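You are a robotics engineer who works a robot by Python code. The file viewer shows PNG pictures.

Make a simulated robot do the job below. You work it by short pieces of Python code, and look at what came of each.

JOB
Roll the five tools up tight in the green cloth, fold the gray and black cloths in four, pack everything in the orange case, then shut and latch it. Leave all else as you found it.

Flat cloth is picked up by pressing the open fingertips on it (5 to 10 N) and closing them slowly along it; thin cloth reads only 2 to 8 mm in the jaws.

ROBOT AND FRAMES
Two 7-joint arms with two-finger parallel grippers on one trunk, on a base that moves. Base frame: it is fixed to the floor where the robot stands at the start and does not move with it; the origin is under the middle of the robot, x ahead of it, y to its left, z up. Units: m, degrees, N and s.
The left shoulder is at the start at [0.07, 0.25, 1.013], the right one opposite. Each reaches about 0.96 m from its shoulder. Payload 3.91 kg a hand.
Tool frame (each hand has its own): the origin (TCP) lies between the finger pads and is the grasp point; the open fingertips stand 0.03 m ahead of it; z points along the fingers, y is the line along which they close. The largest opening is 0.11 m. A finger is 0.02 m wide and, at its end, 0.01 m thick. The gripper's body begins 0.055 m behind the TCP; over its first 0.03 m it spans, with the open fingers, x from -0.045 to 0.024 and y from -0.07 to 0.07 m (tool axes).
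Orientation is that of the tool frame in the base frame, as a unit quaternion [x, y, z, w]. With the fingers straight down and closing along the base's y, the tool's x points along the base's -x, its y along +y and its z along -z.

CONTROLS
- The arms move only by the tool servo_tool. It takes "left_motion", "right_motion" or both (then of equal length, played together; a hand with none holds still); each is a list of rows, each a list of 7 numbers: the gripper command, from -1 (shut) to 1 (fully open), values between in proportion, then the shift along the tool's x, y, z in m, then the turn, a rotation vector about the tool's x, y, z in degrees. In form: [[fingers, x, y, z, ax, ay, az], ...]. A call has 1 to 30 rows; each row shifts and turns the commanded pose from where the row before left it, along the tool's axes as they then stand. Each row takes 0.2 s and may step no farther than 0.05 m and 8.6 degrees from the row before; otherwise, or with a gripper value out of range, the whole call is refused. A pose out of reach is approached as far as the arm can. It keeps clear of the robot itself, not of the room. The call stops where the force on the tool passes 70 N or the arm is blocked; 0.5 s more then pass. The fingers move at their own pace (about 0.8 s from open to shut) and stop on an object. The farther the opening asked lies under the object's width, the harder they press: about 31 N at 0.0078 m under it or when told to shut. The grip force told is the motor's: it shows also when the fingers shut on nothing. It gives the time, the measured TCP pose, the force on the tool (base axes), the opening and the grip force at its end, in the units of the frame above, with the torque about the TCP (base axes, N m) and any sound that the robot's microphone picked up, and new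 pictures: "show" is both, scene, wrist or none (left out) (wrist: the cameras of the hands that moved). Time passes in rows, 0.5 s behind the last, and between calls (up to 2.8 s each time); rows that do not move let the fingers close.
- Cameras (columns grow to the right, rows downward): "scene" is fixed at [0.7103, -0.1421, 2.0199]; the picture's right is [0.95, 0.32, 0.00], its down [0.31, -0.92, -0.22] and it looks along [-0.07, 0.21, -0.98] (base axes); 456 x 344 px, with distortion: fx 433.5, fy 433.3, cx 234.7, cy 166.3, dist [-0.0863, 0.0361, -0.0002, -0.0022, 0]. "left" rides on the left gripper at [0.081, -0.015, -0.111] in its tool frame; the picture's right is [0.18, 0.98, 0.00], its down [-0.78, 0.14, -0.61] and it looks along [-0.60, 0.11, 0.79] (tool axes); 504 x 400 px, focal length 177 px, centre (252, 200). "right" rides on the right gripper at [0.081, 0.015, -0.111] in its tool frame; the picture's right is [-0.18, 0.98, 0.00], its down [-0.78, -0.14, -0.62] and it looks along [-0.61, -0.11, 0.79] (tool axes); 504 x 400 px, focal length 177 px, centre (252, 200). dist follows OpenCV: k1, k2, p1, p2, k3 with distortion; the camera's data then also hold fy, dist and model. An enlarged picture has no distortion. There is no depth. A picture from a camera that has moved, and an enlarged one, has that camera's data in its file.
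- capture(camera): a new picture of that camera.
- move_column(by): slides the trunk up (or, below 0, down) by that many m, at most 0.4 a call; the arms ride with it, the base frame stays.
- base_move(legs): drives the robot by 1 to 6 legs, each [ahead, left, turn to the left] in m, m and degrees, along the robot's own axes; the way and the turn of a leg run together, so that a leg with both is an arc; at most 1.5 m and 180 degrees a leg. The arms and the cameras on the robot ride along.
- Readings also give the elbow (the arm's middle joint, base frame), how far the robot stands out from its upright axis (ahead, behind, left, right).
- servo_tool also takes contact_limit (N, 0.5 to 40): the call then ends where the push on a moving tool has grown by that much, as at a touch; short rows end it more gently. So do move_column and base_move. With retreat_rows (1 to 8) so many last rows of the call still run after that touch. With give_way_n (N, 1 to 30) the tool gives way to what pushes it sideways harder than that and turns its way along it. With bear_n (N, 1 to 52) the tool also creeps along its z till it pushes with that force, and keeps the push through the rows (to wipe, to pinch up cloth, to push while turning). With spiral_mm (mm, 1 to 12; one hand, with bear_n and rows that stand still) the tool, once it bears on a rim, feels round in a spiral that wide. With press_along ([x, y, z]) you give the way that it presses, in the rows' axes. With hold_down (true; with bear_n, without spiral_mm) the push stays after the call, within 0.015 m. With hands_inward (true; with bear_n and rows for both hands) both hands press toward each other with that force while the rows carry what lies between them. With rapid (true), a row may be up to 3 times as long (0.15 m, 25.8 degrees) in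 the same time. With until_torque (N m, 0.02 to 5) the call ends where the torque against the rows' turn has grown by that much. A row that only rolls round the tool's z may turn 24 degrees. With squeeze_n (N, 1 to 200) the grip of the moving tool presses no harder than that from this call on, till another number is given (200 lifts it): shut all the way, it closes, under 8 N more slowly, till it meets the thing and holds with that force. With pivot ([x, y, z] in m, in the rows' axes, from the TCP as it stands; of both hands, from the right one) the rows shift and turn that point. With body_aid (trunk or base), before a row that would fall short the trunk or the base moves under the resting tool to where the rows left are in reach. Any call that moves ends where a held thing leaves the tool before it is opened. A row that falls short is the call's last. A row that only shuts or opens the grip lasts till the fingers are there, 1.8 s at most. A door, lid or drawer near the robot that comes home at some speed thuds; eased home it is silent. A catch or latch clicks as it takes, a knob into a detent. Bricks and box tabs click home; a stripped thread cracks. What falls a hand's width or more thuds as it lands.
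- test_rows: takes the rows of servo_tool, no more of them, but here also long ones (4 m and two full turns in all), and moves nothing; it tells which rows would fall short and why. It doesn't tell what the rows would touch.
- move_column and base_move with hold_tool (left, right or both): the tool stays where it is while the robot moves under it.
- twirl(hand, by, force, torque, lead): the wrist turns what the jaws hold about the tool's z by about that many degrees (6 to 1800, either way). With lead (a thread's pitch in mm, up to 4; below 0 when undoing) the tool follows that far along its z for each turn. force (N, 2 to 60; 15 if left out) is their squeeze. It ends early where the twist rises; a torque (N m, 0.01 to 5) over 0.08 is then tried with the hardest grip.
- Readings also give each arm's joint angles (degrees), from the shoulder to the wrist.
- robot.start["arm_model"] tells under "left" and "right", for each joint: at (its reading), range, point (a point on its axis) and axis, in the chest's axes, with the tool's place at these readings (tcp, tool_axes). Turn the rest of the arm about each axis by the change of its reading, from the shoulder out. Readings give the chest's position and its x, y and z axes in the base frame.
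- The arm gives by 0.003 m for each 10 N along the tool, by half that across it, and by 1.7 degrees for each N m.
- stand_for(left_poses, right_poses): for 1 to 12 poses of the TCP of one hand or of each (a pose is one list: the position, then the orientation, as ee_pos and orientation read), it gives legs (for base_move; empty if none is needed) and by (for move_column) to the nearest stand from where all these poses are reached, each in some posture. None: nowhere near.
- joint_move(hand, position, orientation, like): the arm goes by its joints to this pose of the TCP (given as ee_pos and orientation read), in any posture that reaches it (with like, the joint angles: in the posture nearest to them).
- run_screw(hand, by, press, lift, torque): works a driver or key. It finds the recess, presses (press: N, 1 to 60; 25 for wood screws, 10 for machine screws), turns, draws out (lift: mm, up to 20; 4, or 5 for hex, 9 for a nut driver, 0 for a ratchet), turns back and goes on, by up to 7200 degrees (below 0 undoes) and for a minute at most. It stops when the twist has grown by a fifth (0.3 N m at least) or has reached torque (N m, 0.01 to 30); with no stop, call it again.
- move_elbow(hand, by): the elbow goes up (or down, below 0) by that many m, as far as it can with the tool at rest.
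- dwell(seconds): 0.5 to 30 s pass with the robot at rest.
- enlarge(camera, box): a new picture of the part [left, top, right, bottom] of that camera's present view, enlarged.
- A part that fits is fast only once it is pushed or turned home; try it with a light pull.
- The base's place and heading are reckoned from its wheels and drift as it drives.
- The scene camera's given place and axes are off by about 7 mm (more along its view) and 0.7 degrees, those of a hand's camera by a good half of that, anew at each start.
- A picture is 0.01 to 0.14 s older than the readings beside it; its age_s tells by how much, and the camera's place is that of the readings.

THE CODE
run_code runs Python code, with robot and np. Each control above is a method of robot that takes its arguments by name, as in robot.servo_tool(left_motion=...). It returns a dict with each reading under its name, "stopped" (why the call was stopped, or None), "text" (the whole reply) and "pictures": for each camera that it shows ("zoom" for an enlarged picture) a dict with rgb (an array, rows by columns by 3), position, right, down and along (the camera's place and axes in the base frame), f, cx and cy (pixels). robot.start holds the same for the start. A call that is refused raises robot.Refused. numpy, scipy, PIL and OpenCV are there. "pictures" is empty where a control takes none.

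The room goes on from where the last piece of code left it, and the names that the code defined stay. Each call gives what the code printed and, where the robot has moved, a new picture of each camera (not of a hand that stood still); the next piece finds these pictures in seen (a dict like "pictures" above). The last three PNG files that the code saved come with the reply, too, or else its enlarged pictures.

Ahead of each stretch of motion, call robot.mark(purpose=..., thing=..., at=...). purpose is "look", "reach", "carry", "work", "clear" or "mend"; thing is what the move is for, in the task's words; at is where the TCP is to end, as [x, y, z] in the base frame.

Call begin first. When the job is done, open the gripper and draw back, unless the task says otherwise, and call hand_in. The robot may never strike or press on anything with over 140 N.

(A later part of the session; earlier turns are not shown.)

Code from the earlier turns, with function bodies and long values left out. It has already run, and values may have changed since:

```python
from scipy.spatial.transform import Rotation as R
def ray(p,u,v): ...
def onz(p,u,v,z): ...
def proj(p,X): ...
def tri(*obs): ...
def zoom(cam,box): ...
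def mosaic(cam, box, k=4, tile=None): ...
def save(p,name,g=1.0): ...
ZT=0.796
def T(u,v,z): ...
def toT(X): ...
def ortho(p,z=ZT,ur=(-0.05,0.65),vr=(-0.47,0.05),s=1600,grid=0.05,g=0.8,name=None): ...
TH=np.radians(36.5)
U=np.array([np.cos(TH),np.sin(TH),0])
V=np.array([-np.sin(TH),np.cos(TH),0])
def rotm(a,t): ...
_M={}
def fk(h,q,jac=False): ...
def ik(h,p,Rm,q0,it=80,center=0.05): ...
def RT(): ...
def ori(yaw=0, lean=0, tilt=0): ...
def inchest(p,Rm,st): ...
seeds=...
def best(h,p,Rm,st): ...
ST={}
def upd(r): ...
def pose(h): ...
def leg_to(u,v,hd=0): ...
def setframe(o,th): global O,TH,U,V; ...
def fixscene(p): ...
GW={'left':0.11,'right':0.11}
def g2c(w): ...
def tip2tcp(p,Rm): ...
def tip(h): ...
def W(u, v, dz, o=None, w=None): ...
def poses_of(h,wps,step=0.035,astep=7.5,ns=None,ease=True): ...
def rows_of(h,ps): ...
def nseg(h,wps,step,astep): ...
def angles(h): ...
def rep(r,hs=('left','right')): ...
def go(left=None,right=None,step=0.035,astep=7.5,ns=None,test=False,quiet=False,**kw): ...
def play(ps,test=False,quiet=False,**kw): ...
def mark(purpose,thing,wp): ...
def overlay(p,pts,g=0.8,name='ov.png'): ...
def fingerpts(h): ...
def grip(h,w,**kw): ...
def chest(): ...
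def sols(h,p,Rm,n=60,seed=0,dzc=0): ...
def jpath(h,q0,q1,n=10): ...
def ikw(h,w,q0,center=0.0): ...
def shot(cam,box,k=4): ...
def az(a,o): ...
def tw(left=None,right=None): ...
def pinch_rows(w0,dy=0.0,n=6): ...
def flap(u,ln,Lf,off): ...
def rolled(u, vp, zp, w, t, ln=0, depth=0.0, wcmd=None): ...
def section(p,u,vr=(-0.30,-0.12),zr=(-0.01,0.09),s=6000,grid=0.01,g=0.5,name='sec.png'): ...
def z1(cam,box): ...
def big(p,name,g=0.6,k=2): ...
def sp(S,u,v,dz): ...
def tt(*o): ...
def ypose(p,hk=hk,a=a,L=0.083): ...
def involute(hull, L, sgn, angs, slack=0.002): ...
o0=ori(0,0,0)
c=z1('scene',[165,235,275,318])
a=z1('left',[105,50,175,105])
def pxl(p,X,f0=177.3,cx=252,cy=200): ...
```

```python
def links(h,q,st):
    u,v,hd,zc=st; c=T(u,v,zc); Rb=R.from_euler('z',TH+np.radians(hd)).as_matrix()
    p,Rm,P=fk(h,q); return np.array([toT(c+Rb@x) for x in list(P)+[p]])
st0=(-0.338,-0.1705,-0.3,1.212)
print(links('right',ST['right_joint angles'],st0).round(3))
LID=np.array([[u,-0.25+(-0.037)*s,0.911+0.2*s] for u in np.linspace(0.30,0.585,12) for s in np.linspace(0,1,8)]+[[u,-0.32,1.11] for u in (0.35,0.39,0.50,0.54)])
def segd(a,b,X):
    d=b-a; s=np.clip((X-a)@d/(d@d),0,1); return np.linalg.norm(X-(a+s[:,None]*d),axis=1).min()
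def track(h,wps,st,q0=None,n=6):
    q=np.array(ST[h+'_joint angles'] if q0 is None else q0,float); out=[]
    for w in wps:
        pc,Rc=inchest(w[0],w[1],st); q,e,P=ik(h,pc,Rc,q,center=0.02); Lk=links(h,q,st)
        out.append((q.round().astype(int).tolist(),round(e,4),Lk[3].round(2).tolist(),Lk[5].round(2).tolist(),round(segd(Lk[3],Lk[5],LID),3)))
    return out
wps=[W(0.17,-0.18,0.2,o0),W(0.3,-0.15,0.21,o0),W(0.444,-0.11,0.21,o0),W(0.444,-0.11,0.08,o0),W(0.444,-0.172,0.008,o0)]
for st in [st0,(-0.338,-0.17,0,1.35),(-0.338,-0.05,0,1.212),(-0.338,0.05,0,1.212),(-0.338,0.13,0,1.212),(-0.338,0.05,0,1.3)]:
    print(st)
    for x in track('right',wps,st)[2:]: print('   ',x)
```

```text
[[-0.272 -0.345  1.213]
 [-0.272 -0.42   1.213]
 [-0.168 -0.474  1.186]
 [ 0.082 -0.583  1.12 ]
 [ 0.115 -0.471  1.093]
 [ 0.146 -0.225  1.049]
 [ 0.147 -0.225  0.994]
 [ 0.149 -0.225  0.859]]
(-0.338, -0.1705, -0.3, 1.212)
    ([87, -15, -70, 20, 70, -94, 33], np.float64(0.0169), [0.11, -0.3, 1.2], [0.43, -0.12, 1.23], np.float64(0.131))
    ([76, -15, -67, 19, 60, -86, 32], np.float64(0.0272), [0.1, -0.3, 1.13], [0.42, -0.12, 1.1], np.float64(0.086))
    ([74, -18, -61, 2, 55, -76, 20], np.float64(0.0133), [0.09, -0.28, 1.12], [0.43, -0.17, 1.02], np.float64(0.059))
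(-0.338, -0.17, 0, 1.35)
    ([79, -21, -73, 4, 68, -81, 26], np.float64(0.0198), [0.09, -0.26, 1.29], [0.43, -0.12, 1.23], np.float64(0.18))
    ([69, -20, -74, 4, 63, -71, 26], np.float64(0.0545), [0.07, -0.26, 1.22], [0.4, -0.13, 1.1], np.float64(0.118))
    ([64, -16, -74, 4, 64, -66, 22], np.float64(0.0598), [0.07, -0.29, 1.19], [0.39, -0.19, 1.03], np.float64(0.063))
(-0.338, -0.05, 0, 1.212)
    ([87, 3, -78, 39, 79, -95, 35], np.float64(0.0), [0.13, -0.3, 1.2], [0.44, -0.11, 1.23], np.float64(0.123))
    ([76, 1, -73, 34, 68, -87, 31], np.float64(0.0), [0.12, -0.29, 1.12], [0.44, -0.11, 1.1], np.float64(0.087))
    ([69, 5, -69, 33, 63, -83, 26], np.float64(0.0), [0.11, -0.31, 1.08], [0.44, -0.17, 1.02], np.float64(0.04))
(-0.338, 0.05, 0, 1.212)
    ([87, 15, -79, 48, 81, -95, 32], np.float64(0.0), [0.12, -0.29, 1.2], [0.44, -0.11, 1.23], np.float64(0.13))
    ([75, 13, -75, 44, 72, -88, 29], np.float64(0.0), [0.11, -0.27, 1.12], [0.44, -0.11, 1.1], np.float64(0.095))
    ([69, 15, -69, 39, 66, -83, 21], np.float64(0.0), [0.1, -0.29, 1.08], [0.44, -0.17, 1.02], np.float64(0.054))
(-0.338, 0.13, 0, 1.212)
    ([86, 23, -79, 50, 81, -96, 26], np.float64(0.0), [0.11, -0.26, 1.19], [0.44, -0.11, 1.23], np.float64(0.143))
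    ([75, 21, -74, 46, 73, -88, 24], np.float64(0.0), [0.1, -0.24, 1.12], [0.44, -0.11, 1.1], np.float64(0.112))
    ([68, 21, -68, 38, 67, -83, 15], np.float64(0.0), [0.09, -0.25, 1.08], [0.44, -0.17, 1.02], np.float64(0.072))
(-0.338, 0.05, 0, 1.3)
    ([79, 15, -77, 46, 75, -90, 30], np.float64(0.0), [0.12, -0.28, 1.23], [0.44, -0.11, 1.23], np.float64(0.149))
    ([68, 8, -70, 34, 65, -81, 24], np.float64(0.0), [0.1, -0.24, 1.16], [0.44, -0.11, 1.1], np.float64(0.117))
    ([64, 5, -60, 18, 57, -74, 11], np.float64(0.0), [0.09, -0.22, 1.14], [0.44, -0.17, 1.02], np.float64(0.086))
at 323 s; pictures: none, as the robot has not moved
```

```python
import itertools,time
def KP():
    R_=[];L_=[]
    # roll
    R_+=[('roll1',W(0.444,-0.11,0.2,ori(0,0,0))),('roll2',W(0.444,-0.189,0.012,ori(0,0,-10)))]
    R_+=[('gr',W(0.505,0.012,0.345,ori(90,130,0))),('bk',W(0.505,0.33,0.345,ori(90,130,0)))]
    L_+=[('gr',W(0.505,0.258,0.345,ori(-90,130,0))),('bk',W(0.505,0.58,0.345,ori(-90,130,0)))]
    for nm,u,dz,le in(('lay1',0.13,0.25,60),('lay2',0.25,0.12,45),('lay3',0.14,0.012,45)):
        R_+=[(nm,W(u,-0.255,dz,ori(90,le,0)))]; L_+=[(nm,W(u,-0.005,dz,ori(-90,le,0)))]
    E=[('e1',W(0.19,-0.003,0.002,ori(0,0,-85))),('e2',W(0.19,0.11,0.10,ori(0,0,-60))),('e3',W(0.19,-0.12,0.012,ori(0,0,20))),('p1',W(0.55,-0.115,0.27,ori(90,20,0))),('p2',W(0.43,-0.115,0.015,ori(90,18,0)))]
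    return R_,L_,E
print(seeds)
def reach(h,w,st,sd):
    pc,Rc=inchest(w[0],w[1],st); rg=_M[h][5]; bestv=None
    for s in sd:
        q,e,P=ik(h,pc,Rc,s,it=45)
        m=np.minimum(q-rg[:,0],rg[:,1]-q).min()
        sc=(m if e<2e-3 else -1000*e)
        if bestv is None or sc>bestv[0]: bestv=(sc,q)
    return bestv
sdR=[[70,25,-80,80,60,-70,40],[40,30,-50,90,20,-50,-40],[40,30,-50,90,-40,-50,60]]
sdL=[[70,25,-80,80,60,-70,40],[40,30,-50,90,20,-50,-40],[40,30,-50,90,-40,-50,60]]
R_,L_,E=KP()
for st in [(-0.30,0.10,0,1.212),(-0.22,0.30,-15,1.212),(-0.25,0.22,-10,1.212),(-0.22,0.3,-15,1.12)]:
    t0=time.time(); print(st)
    for h,ks,sd in(('right',R_+E,sdR),('left',L_,sdL)):
        for nm,w in ks:
            sc,q=reach(h,w,st,sd); Lk=links(h,q,st); print('  ',h,nm,round(sc),q.round().astype(int).tolist(),Lk[3].round(2),round(segd(Lk[3],Lk[5],LID),2))
    print(time.time()-t0)
```

```text
{'left': [[40, 30, -30, 90, 0, 40, 0], [90, 50, -90, 80, -30, 80, -90], [159, 21, -110, 74, -30, 115, -125], [60, 50, -60, 80, 60, -60, 60]], 'right': [[40, 30, -30, 90, 0, 40, 0], [90, 50, -90, 80, -30, 80, -90], [164, 33, -127, 84, -34, 110, -139], [60, 50, -60, 80, 60, -60, 60]]}
(-0.3, 0.1, 0, 1.212)
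   right roll1 20 [85, 26, -80, 63, 82, -95, 36] [ 0.13 -0.31  1.19] 0.11
   right roll2 29 [69, 26, -78, 55, 64, -86, 29] [ 0.11 -0.31  1.08] 0.05
   right gr 44 [64, 21, -81, 77, -71, -68, 29] [ 0.11 -0.28  1.05] 0.15
   right bk -120 [67, -23, -79, 20, -79, -69, 37] [0.1  0.02 1.08] 0.36
   right lay1 -164 [59, 102, -78, 144, 13, -54, -5] [-0.29 -0.54  1.25] 0.32
   right lay2 15 [25, 71, -43, 129, 29, -61, -30] [-0.16 -0.52  1.09] 0.21
   right lay3 11 [2, 76, -47, 133, -1, -53, -9] [-0.22 -0.53  1.1 ] 0.32
   right e1 -52 [14, -23, -20, 61, -100, -115, 9] [-0.13  0.01  0.86] 0.44
   right e2 0 [92, -19, -127, 71, 101, -115, 85] [ 0.14 -0.    1.21] 0.34
   right e3 33 [48, 56, -69, 111, 77, -69, 49] [-0.05 -0.47  1.06] 0.13
   right p1 32 [89, 21, -76, 52, 71, -83, -61] [ 0.15 -0.28  1.21] 0.14
   right p2 45 [66, 33, -80, 77, 58, -70, -43] [ 0.08 -0.35  1.08] 0.08
   left gr 49 [63, 29, -80, 80, -72, -66, 33] [0.09 0.53 1.05] 0.52
   left bk 65 [52, 52, -60, 71, -96, -50, 71] [-0.02  0.65  1.06] 0.83
   left lay1 11 [110, -12, -109, 124, 52, -104, 47] [0.13 0.25 1.34] 0.46
   left lay2 21 [77, 4, -100, 105, 31, -94, 14] [0.16 0.36 1.12] 0.34
   left lay3 20 [10, -3, -64, 108, -32, -93, -33] [-0.15  0.31  0.82] 0.4
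0.43486762046813965
(-0.22, 0.3, -15, 1.212)
   right roll1 20 [85, 27, -80, 62, 82, -95, 19] [ 0.09 -0.21  1.19] 0.16
   right roll2 32 [69, 24, -76, 50, 62, -83, 11] [ 0.08 -0.19  1.08] 0.11
   right gr 52 [63, 29, -81, 85, -78, -60, 42] [ 0.05 -0.21  1.05] 0.2
   right bk 16 [62, -7, -86, 68, -73, -70, 23] [0.14 0.02 1.03] 0.33
   right lay1 10 [57, 109, -75, 134, 44, -15, -43] [-0.41 -0.31  1.28] 0.36
   right lay2 30 [30, 77, -46, 114, 54, -39, -61] [-0.26 -0.35  1.13] 0.21
   right lay3 27 [7, 86, -48, 117, 17, -20, -28] [-0.31 -0.35  1.18] 0.32
   right e1 9 [2, -11, -30, 85, -94, -106, -1] [-0.17  0.11  0.82] 0.49
   right e2 2 [94, -7, -126, 100, 89, -113, 91] [0.18 0.   1.23] 0.34
   right e3 41 [49, 61, -68, 103, 88, -73, 20] [-0.15 -0.33  1.08] 0.13
   right p1 35 [89, 21, -77, 50, 77, -80, -77] [ 0.11 -0.18  1.21] 0.19
   right p2 52 [68, 36, -84, 76, 66, -63, -62] [ 0.03 -0.25  1.09] 0.12
   left gr 46 [41, 23, -55, 96, -83, -66, 4] [0.19 0.59 0.94] 0.52
   left bk 35 [24, 65, -42, 109, -77, -65, 34] [0.09 0.85 1.05] 0.83
   left lay1 -63 [103, -23, -104, 99, 59, -115, 47] [0.21 0.26 1.29] 0.43
   left lay2 10 [81, -13, -103, 89, 42, -101, 29] [0.25 0.32 1.15] 0.34
   left lay3 5 [58, -18, -105, 86, 21, -109, 29] [0.18 0.31 1.01] 0.4
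0.43159008026123047
(-0.25, 0.22, -10, 1.212)
   right roll1 20 [85, 26, -80, 64, 83, -95, 27] [ 0.11 -0.26  1.19] 0.14
   right roll2 30 [69, 25, -77, 53, 63, -85, 19] [ 0.09 -0.24  1.08] 0.08
   right gr 48 [63, 25, -81, 83, -75, -63, 35] [ 0.07 -0.24  1.05] 0.18
   right bk 8 [64, -15, -86, 54, -72, -72, 26] [0.13 0.02 1.05] 0.34
   right lay1 0 [60, 108, -79, 144, 23, -29, -21] [-0.38 -0.4   1.27] 0.36
   right lay2 23 [27, 76, -44, 121, 41, -47, -46] [-0.23 -0.43  1.12] 0.21
   right lay3 19 [3, 84, -47, 125, 5, -33, -15] [-0.28 -0.43  1.16] 0.32
   right e1 3 [5, -17, -30, 77, -96, -112, 2] [-0.15  0.07  0.84] 0.48
   right e2 0 [92, -13, -125, 90, 94, -115, 90] [ 0.17 -0.    1.22] 0.33
   right e3 36 [49, 59, -68, 108, 83, -71, 32] [-0.12 -0.4   1.07] 0.13
   right p1 34 [89, 21, -77, 52, 74, -81, -69] [ 0.13 -0.23  1.21] 0.17
   right p2 49 [67, 35, -82, 78, 62, -66, -54] [ 0.05 -0.3   1.08] 0.1
   left gr 49 [43, 26, -55, 93, -82, -62, 12] [0.14 0.57 0.95] 0.52
   left bk 46 [31, 63, -45, 98, -82, -58, 46] [0.03 0.78 1.05] 0.83
   left lay1 -5 [113, -23, -108, 111, 65, -105, 53] [0.16 0.23 1.35] 0.46
   left lay2 16 [81, -6, -104, 98, 39, -99, 27] [0.23 0.33 1.15] 0.34
   left lay3 12 [15, -11, -71, 98, -34, -103, -19] [-0.05  0.34  0.84] 0.4
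0.4392201900482178
(-0.22, 0.3, -15, 1.12)
   right roll1 14 [94, 26, -81, 60, 87, -101, 19] [ 0.09 -0.21  1.15] 0.15
   right roll2 25 [77, 28, -79, 56, 68, -90, 13] [ 0.08 -0.21  1.04] 0.09
   right gr 53 [70, 31, -79, 91, -68, -56, 34] [ 0.05 -0.23  1.  ] 0.19
   right bk 17 [71, -6, -84, 74, -63, -69, 16] [0.16 0.   0.99] 0.3
   right lay1 10 [71, 111, -69, 134, 80, -29, -70] [-0.43 -0.3   1.17] 0.36
   right lay2 27 [38, 81, -41, 117, 65, -49, -65] [-0.26 -0.35  1.07] 0.21
   right lay3 19 [14, 97, -48, 125, 34, -21, -35] [-0.32 -0.34  1.16] 0.32
   right e1 10 [3, -12, -31, 97, -98, -105, -15] [-0.16  0.12  0.73] 0.49
   right e2 4 [108, -7, -124, 106, 100, -111, 89] [0.16 0.01 1.23] 0.35
   right e3 35 [59, 64, -68, 108, 94, -80, 25] [-0.15 -0.34  1.03] 0.13
   right p1 28 [97, 18, -75, 45, 79, -87, -80] [ 0.12 -0.16  1.17] 0.18
   right p2 44 [76, 39, -82, 81, 71, -71, -61] [ 0.02 -0.27  1.04] 0.12
   left gr 42 [47, 23, -52, 102, -72, -64, -7] [0.22 0.59 0.88] 0.52
   left bk 29 [32, 70, -41, 115, -65, -62, 26] [0.09 0.86 1.  ] 0.83
   left lay1 -41 [123, -23, -99, 99, 75, -107, 45] [0.16 0.28 1.31] 0.45
   left lay2 10 [97, -13, -103, 92, 58, -99, 31] [0.25 0.32 1.16] 0.34
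   left lay3 1 [81, -22, -108, 94, 48, -107, 42] [0.21 0.27 1.06] 0.4
0.4338688850402832
at 323 s; pictures: none, as the robot has not moved
```

```python
Rw=[W(0.155,-0.215,0.09,o0,0.0),W(0.175,-0.19,0.17,o0,0.0),W(0.22,-0.16,0.205,o0,0.0)]
r=tw(None,Rw)
def legs_to(pts):
    x,y,a=ST['robot x, y, heading']; a=np.radians(a); out=[]
    for u,v,hd in pts:
        gp=T(u,v,0)[:2]; g=gp-[x,y]; c,s=np.cos(a),np.sin(a); d=np.array([c*g[0]+s*g[1],-s*g[0]+c*g[1]]); th=TH+np.radians(hd)-a
        if abs(th)>1e-3:
            M=np.array([[np.sin(th),-(1-np.cos(th))],[1-np.cos(th),np.sin(th)]])/th; d=np.linalg.solve(M,d)
        out.append([float(d[0]),float(d[1]),float(np.degrees(th))]); x,y=gp; a+=th
    return out
print(legs_to([(-0.335,0.04,-3),(-0.24,0.24,-11)]))
if 'every row' in r['text']:
    mark('carry','rolled green cloth',W(0.444,-0.189,0.012,o0))
    go(right=Rw,ns=[3,4,3])
    a=z1('left',[0,60,250,260]); big(a,'l.png',0.6,2)
```

```text
every row is in reach
[[0.00237590398991635, 0.2120957295595292, -2.7000000000000037], [0.0699748433578685, 0.21025757131852302, -8.000000000000002]]
t 328.5 stopped: stopped in row 6 (right hand): the held thing left the tool; the commanded pose is now the measured one
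  right tip [ 0.169  -0.1968] dz 0.1463 z [-0.  0. -1.] y [0. 1. 0.] w 0.0351 gf 0.0 F [-0.5  0.1  0. ] q [85, 23, -91, 106, 84, -88, 83] elb [ 0.1  -0.56  1.18]
  > right joints allow a turn about the tool's z of: [90.0, -250.0]
  > stopped in row 6 (right hand): the held thing left the tool; the commanded pose is now the measured one
at 330 s; pictures: scene, right, l.png
```

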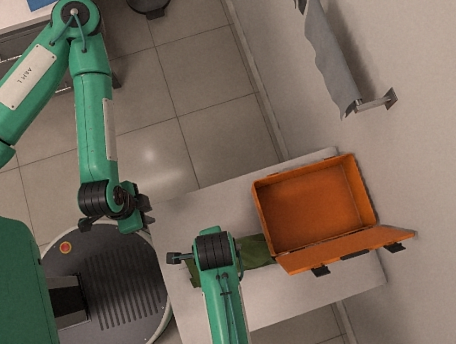

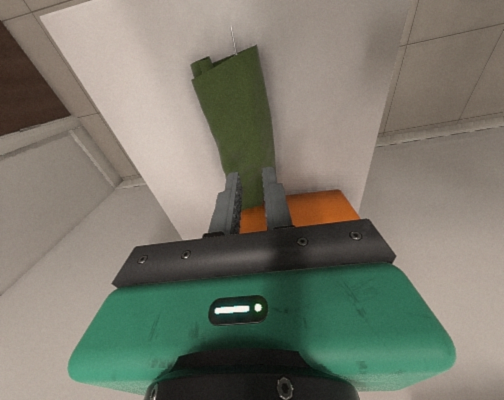

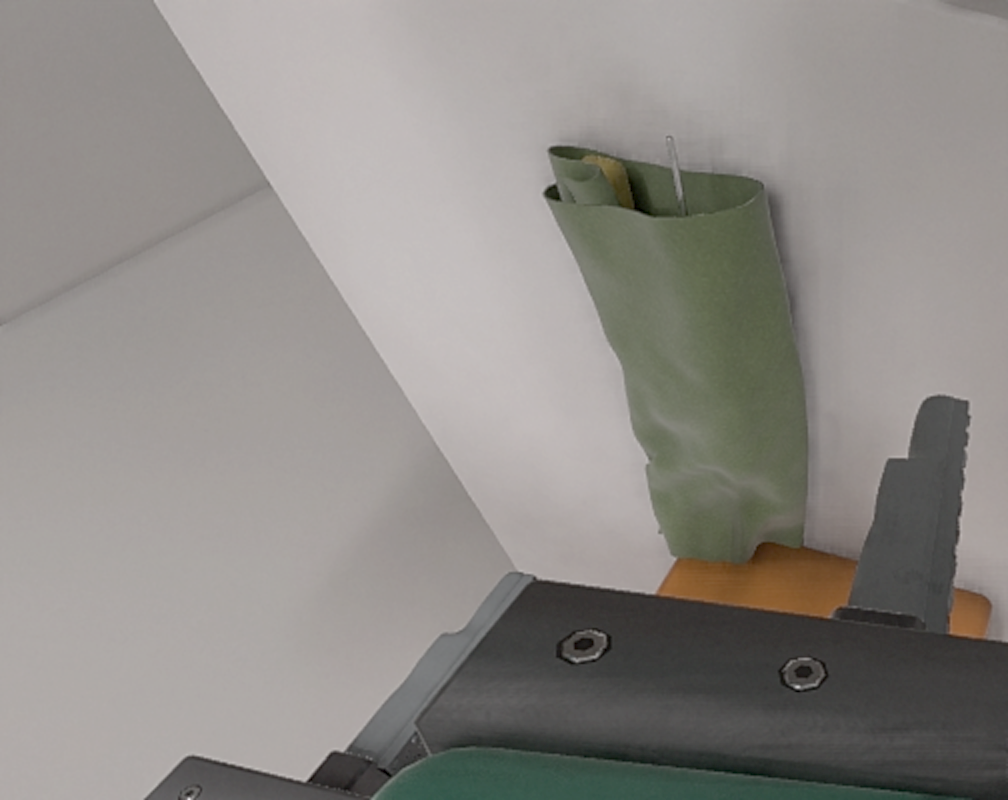

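```python
GW['right']=ST['right_gripper_width']
a=shot('left',[110,80,230,215],6); save(a,'l.png',0.6)
b=shot('right',[160,10,320,225],5); save(b,'r.png',0.6)
c=shot('scene',[165,210,300,320],6); ortho(c,z=ZT+0.015,ur=(0.0,0.34),vr=(-0.32,-0.12),s=3000,grid=0.01,g=0.6,name='s.png')
```

```text
at 331 s; pictures: l.png, r.png, s.png
```

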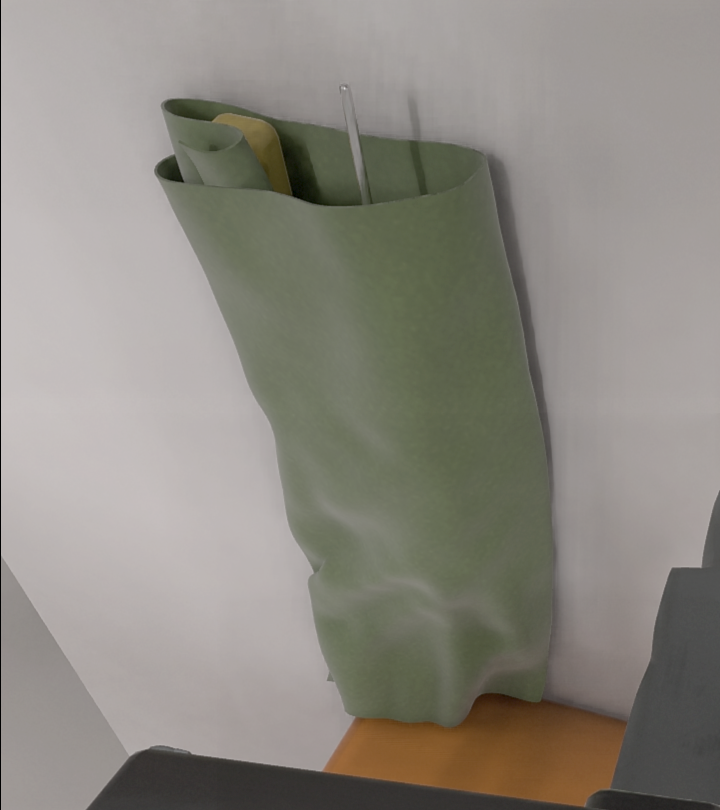

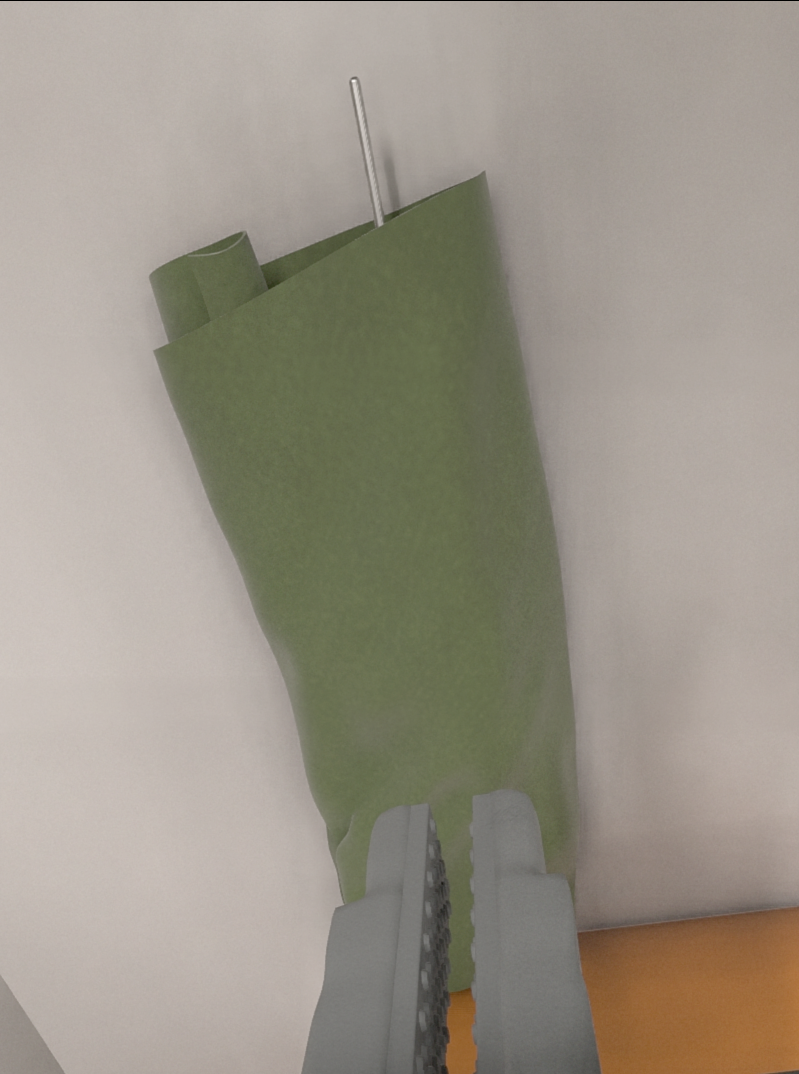

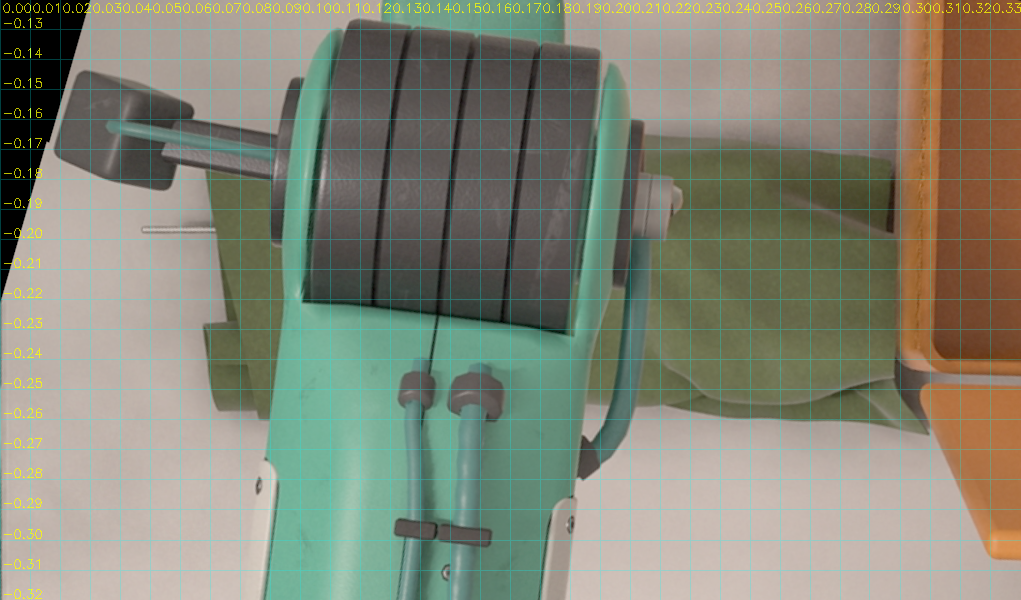

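```python
Rw=[W(0.185,-0.26,0.12,ori(0,0,15),0.03),W(0.20,-0.315,0.065,ori(0,0,35),0.03)]
r=tw(None,Rw)
if 'every row' in r['text']:
    mark('mend','rolled green cloth',Rw[-1])
    go(right=Rw,ns=[3,4],squeeze_n=20)
    b=shot('right',[200,0,400,240],5); save(b,'r.png',0.6)
    c=shot('scene',[165,210,300,320],6); ortho(c,z=ZT+0.012,ur=(0.0,0.34),vr=(-0.32,-0.12),s=3000,grid=0.01,g=0.6,name='s.png')
```

```text
every row is in reach
t 332.6 stopped: None
  right tip [ 0.2    -0.3164] dz 0.0644 z [ 0.    0.57 -0.82] y [0.   0.82 0.57] w 0.03 gf 0.1 F [-0.5  0.3  0.3] q [64, 52, -82, 105, 96, -55, 44] elb [-0.04 -0.72  1.1 ]
  > right joints allow a turn about the tool's z of: [130.0, -210.0]
at 333 s; pictures: scene, right, r.png, s.png
```

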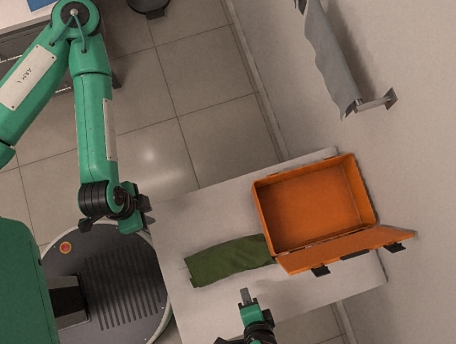

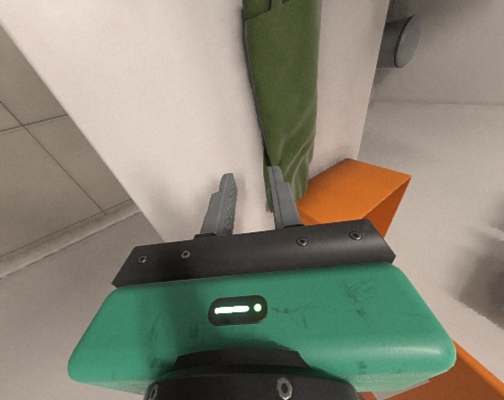

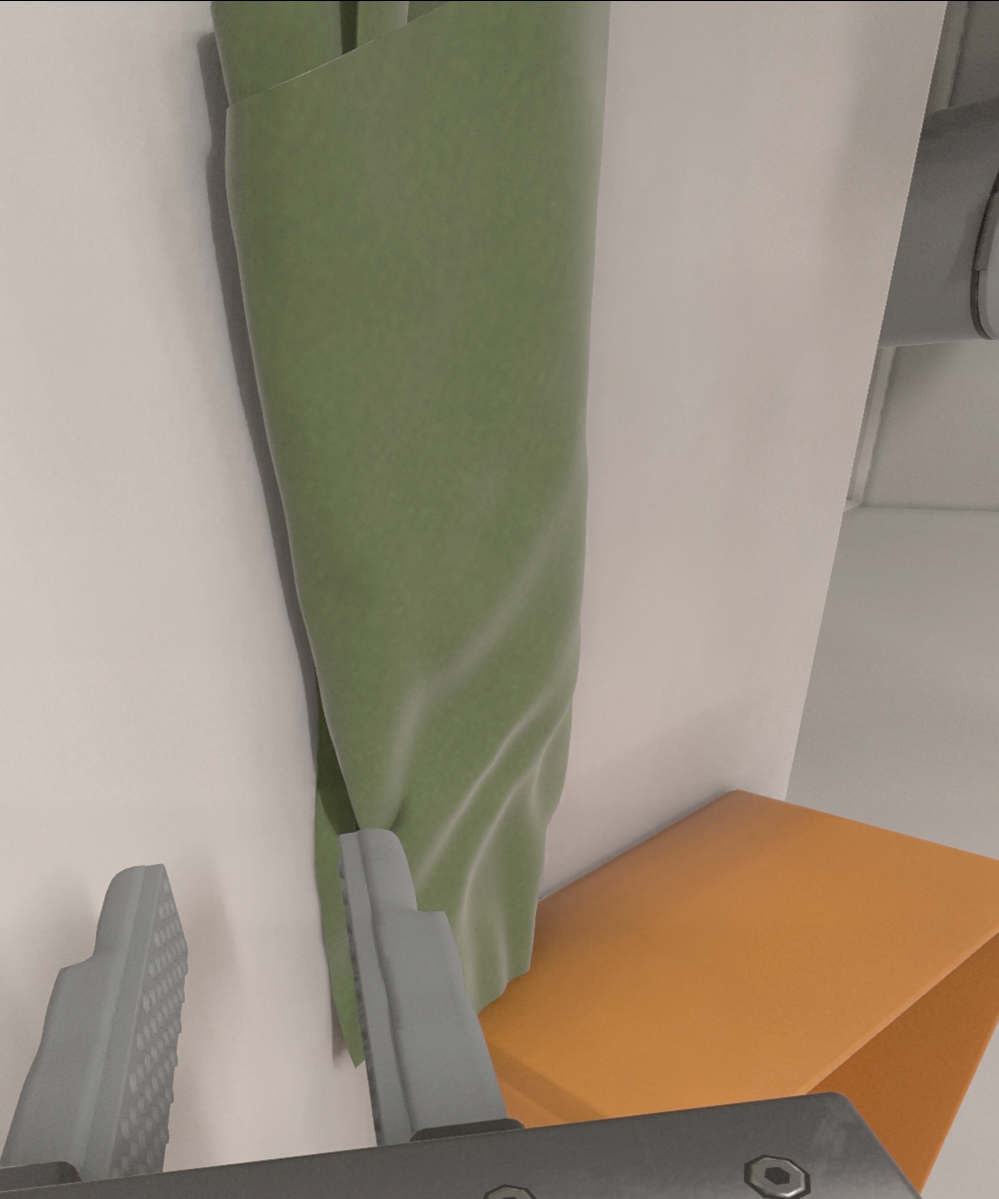

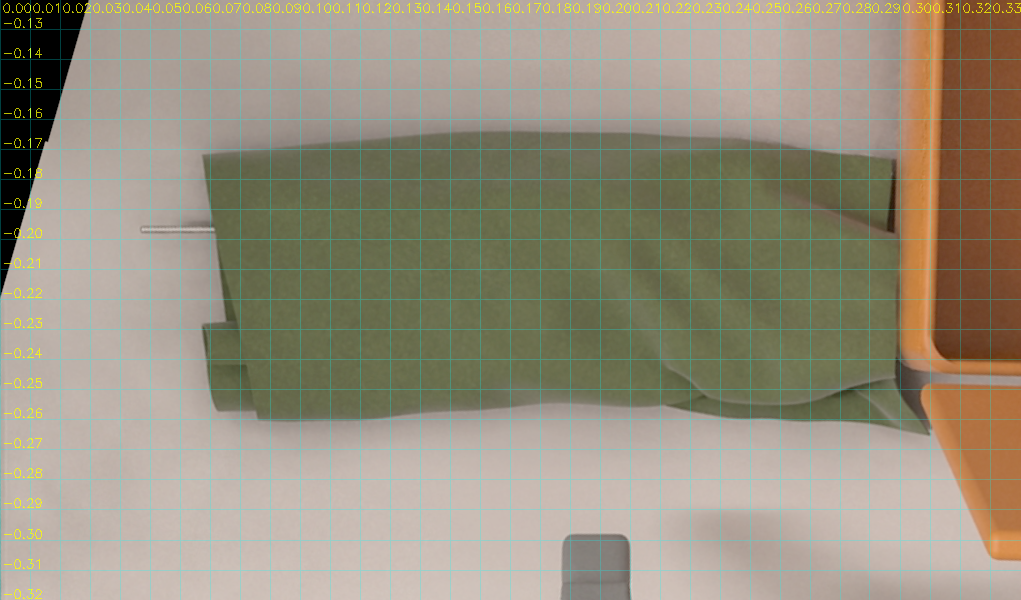

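```python
ortho(b,z=ZT+0.003,ur=(0.16,0.33),vr=(-0.30,-0.20),s=6000,grid=0.01,g=0.5,name='r.png')
c3=z1('scene',[245,228,295,272]); ortho(c3,z=ZT+0.004,ur=(0.2,0.33),vr=(-0.29,-0.16),s=6000,grid=0.01,g=0.5,name='s.png')
a=z1('left',[150,165,215,210]); big(a,'l.png',0.5,2)
```

```text
at 333 s; pictures: r.png, s.png, l.png
```

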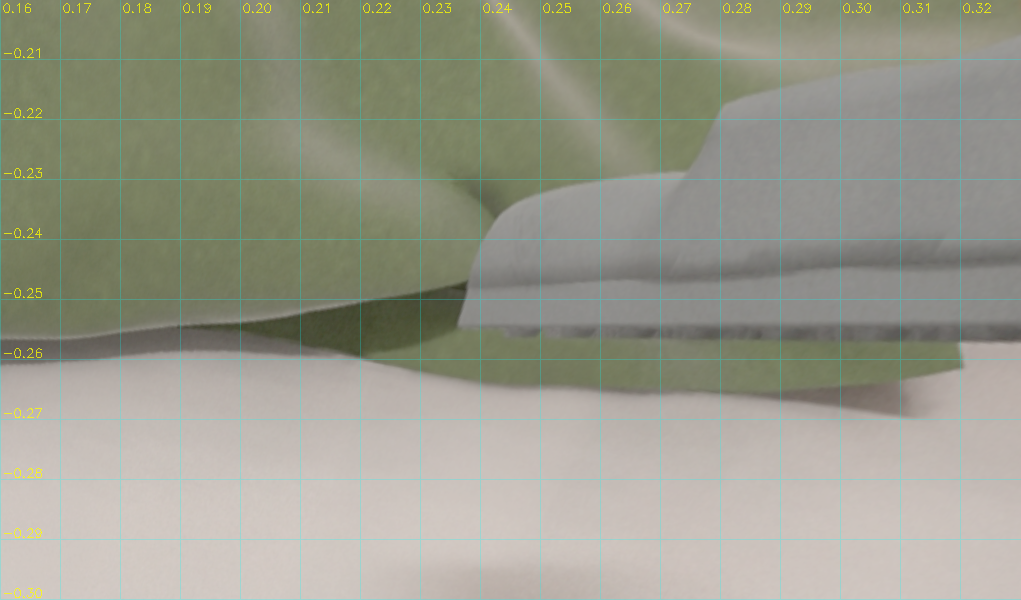

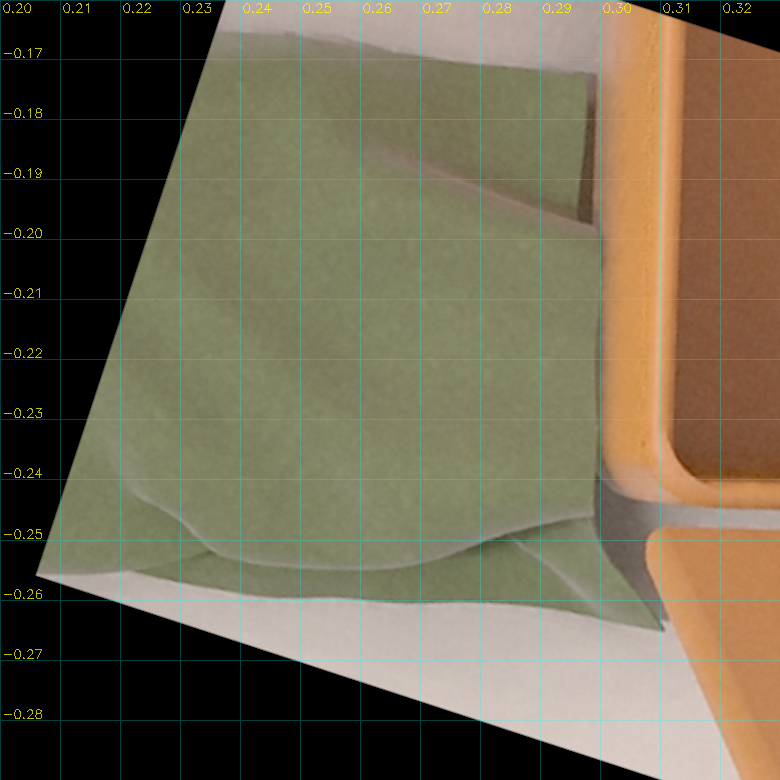

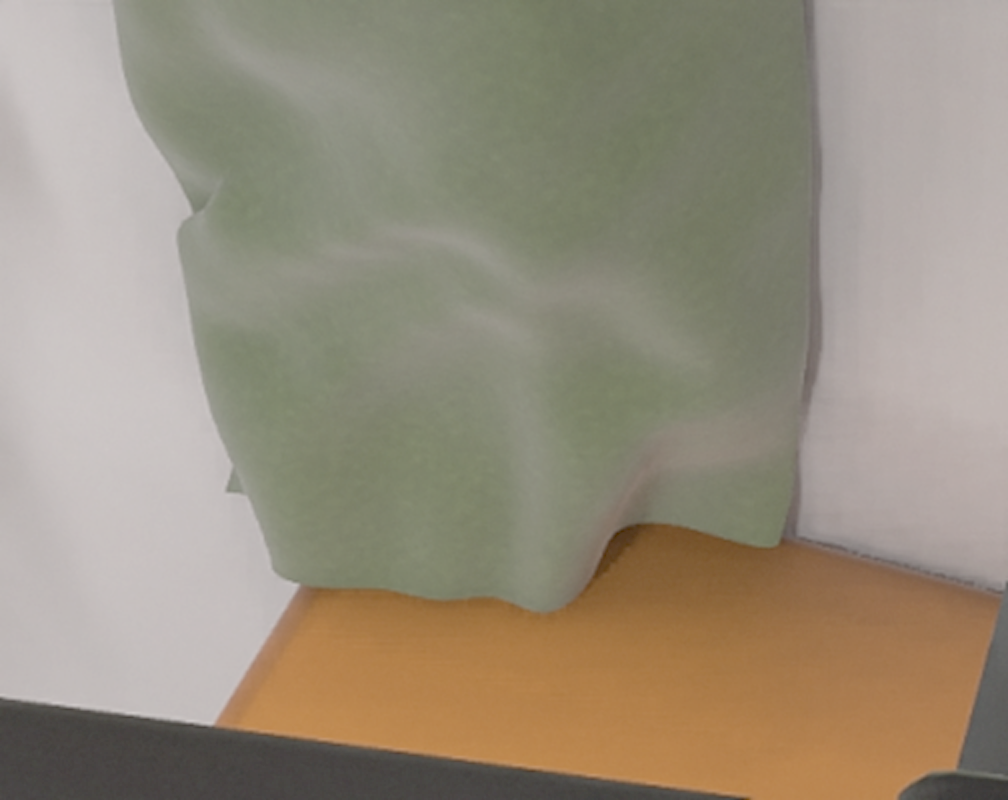

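```python
od=ori(0,12,-5)
Rw=[W(0.24,-0.30,0.03,ori(0,8,10),0.03),W(0.255,-0.289,0.012,od,0.03),W(0.255,-0.2795,0.009,od,0.03),W(0.255,-0.2795,0.0065,od,0.03)]
r=tw(None,Rw)
if 'every row' in r['text']:
    mark('mend','green cloth',Rw[-1])
    go(right=Rw,ns=[4,3,1,1])
    g=g2c(0.03); p,Rm=pose('right'); d=Rm.T@(-0.040*V-0.012*U)/6
    r=upd(robot.servo_tool(right_motion=[[g,0,0,0,0,0,0]]*3+[[g,*d,0,0,0]]*6,bear_n=3)); rep(r,['right'])
    b=shot('right',[200,0,400,240],5); save(b,'r.png',0.6)
    c=shot('scene',[165,210,300,320],6); ortho(c,z=ZT+0.004,ur=(0.0,0.34),vr=(-0.34,-0.12),s=3000,grid=0.01,g=0.6,name='s.png')
```

```text
every row is in reach
t 334.6 stopped: None
  right tip [ 0.2548 -0.2786] dz 0.0076 z [ 0.21 -0.09 -0.97] y [-0.01  1.   -0.09] w 0.03 gf 0.1 F [-0.1  0.1  0. ] q [74, 28, -97, 97, 60, -78, 73] elb [ 0.07 -0.59  1.11]
  > right joints allow a turn about the tool's z of: [160.0, -250.0]
t 336.8 stopped: None
  right tip [ 0.2431 -0.3188] dz 0.0053 z [ 0.21 -0.08 -0.97] y [-0.    1.   -0.09] w 0.03 gf 0.3 F [-0.   0.9  2.9] q [73, 34, -97, 101, 59, -77, 72] elb [ 0.05 -0.63  1.11]
  > right joints allow a turn about the tool's z of: [160.0, -250.0]
at 337 s; pictures: scene, right, r.png, s.png
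```

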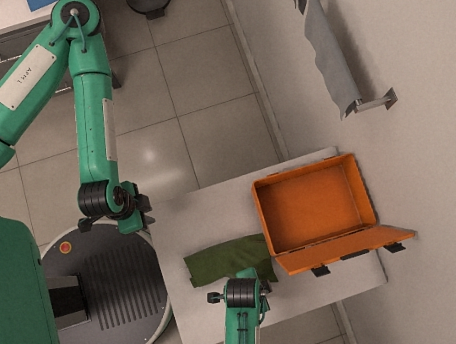

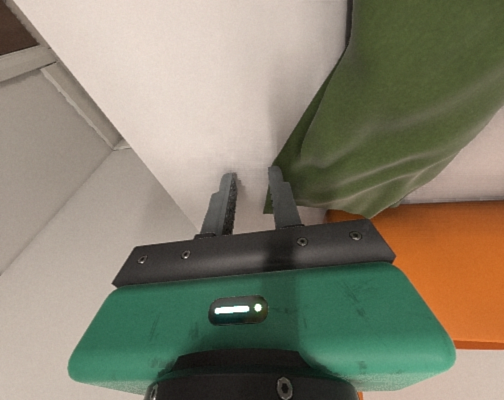

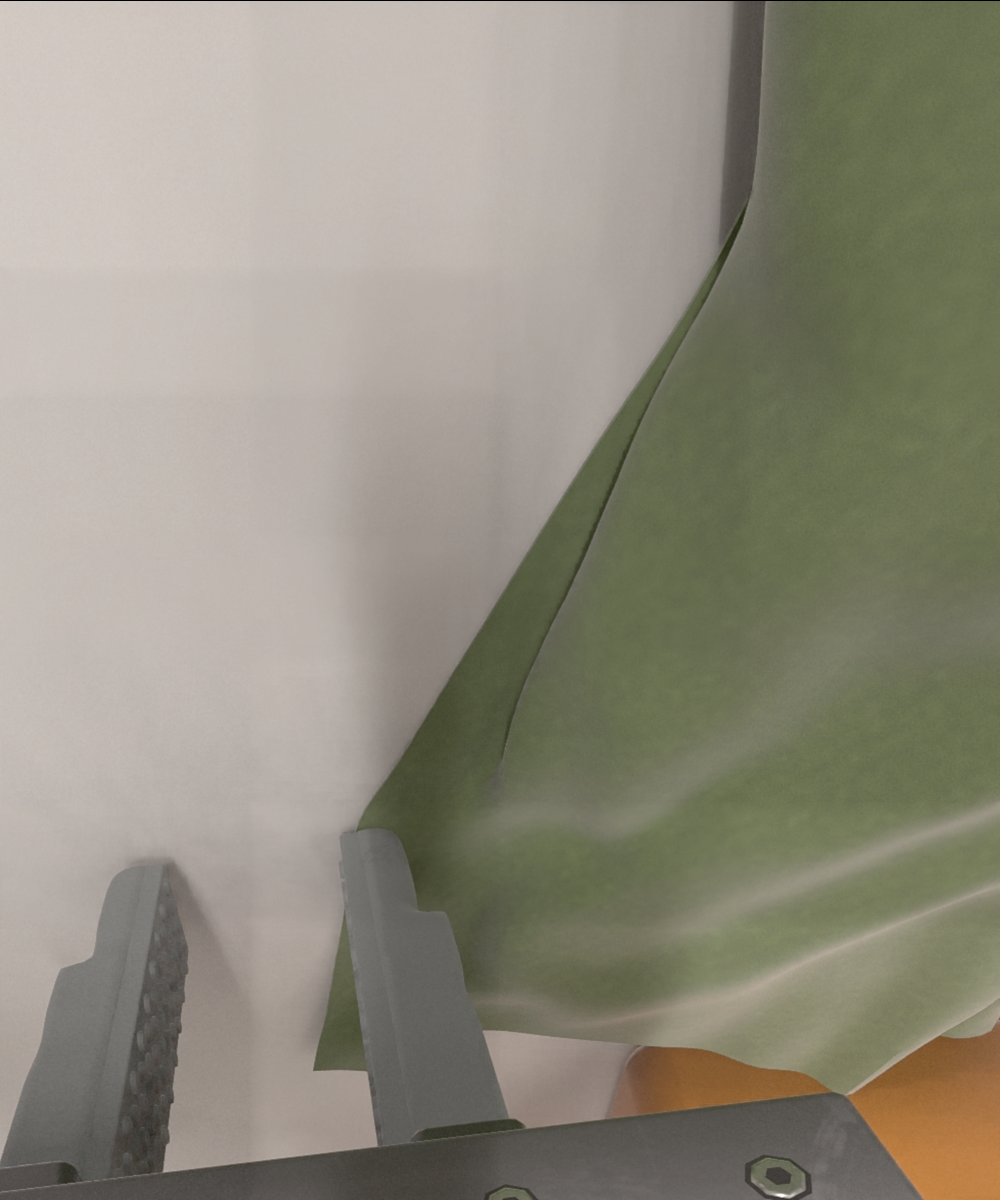

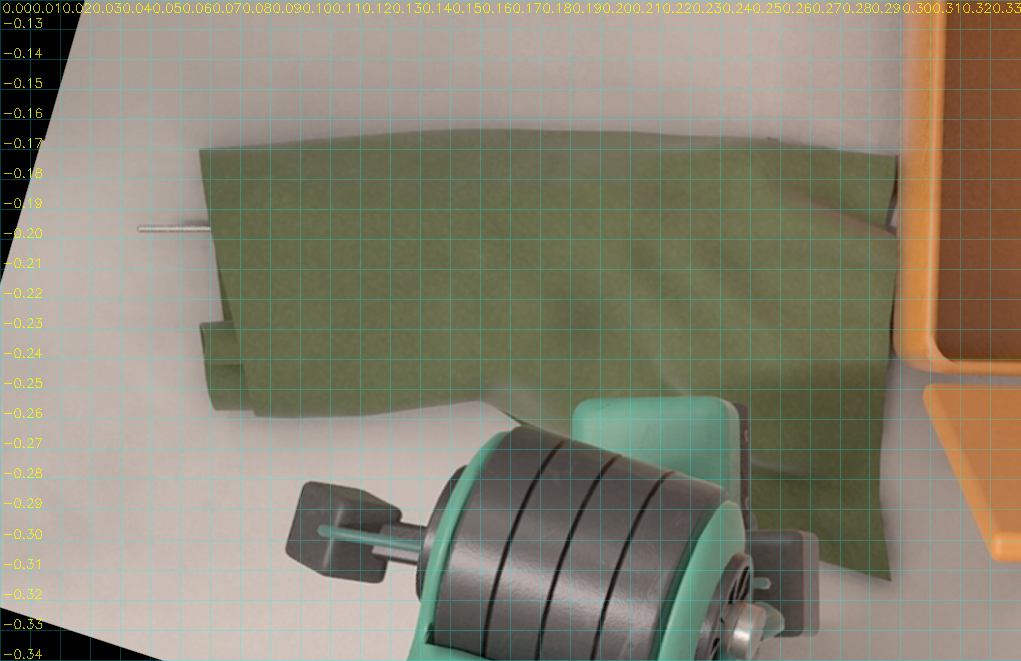

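```python
Rw=[W(0.243,-0.315,0.016,ori(0,9,-3),0.024),W(0.241,-0.284,0.016,ori(0,2,0),0.024),W(0.24,-0.283,0.006,ori(0,2,0),0.024)]
mark('mend','green cloth',Rw[-1])
go(right=Rw,ns=[1,2,2],quiet=True)
g=g2c(0.024)
r=upd(robot.servo_tool(right_motion=[[g,0,0,0,0,0,0]]*3,bear_n=6))
r=upd(robot.servo_tool(right_motion=pinch_rows(0.024,-0.5,5),bear_n=6,squeeze_n=20)); GW['right']=0.0; rep(r,['right'])
b=shot('right',[200,40,400,240],5); save(b,'r.png',0.6)
```

```text
t 341.7 stopped: None
  right tip [ 0.2409 -0.2885] dz 0.0012 z [ 0.04  0.   -1.  ] y [0. 1. 0.] w 0.0018 gf 18.7 F [0.1 0.9 6.8] q [71, 30, -93, 94, 71, -78, 66] elb [ 0.06 -0.61  1.1 ]
  > right joints allow a turn about the tool's z of: [110.0, -240.0]
at 342 s; pictures: scene, right, r.png
```

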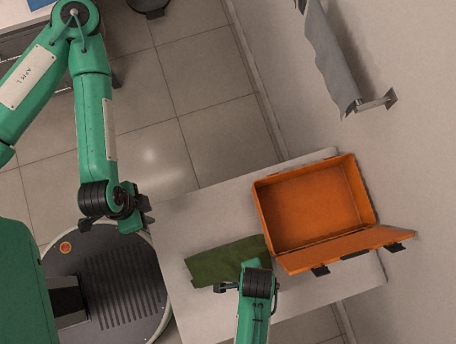

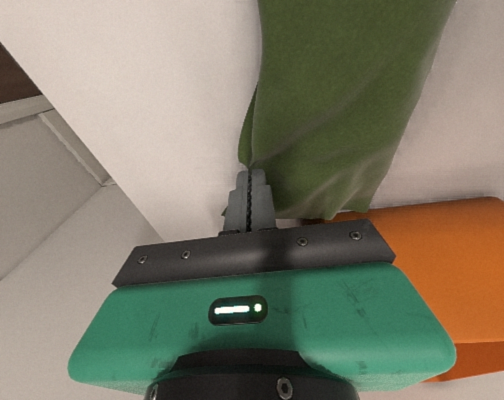

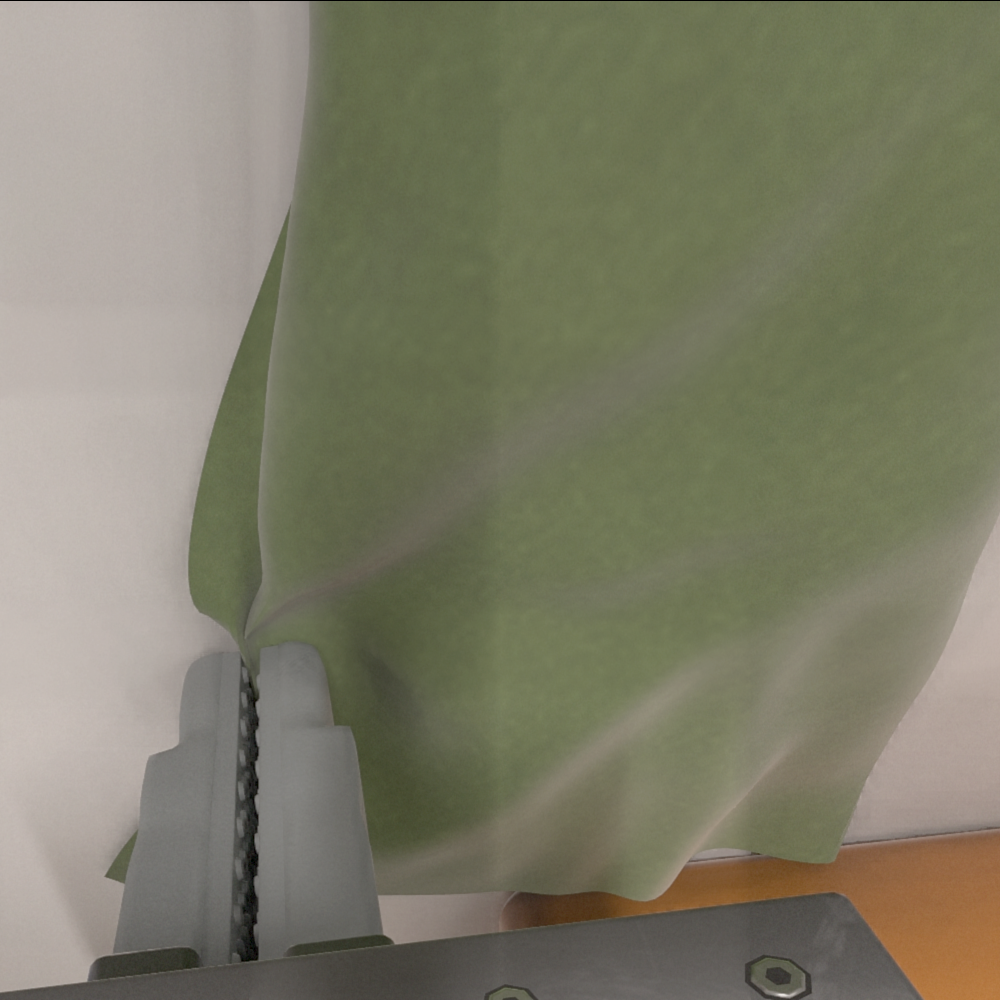

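```python
Rw=[W(0.238,-0.296,0.035,o0,0.0),W(0.230,-0.278,0.085,o0,0.0),W(0.222,-0.235,0.122,o0,0.0)]
r=tw(None,Rw)
if 'every row' in r['text']:
    mark('mend','green cloth',Rw[-1])
    go(right=Rw,ns=[3,5,5])
    b=z1('right',[150,0,400,220]); big(b,'r.png',0.6,2)
    a=z1('left',[70,70,250,230]); big(a,'l.png',0.6,2)
```

```text
every row is in reach
t 344.8 stopped: None
  right tip [ 0.2223 -0.2346] dz 0.1199 z [ 0.   -0.01 -1.  ] y [ 0.    1.   -0.01] w 0.0018 gf 19.1 F [0.1 0.5 0.2] q [80, 26, -88, 99, 80, -89, 73] elb [ 0.09 -0.58  1.15]
  > right joints allow a turn about the tool's z of: [100.0, -240.0]
at 345 s; pictures: scene, right, r.png, l.png
```

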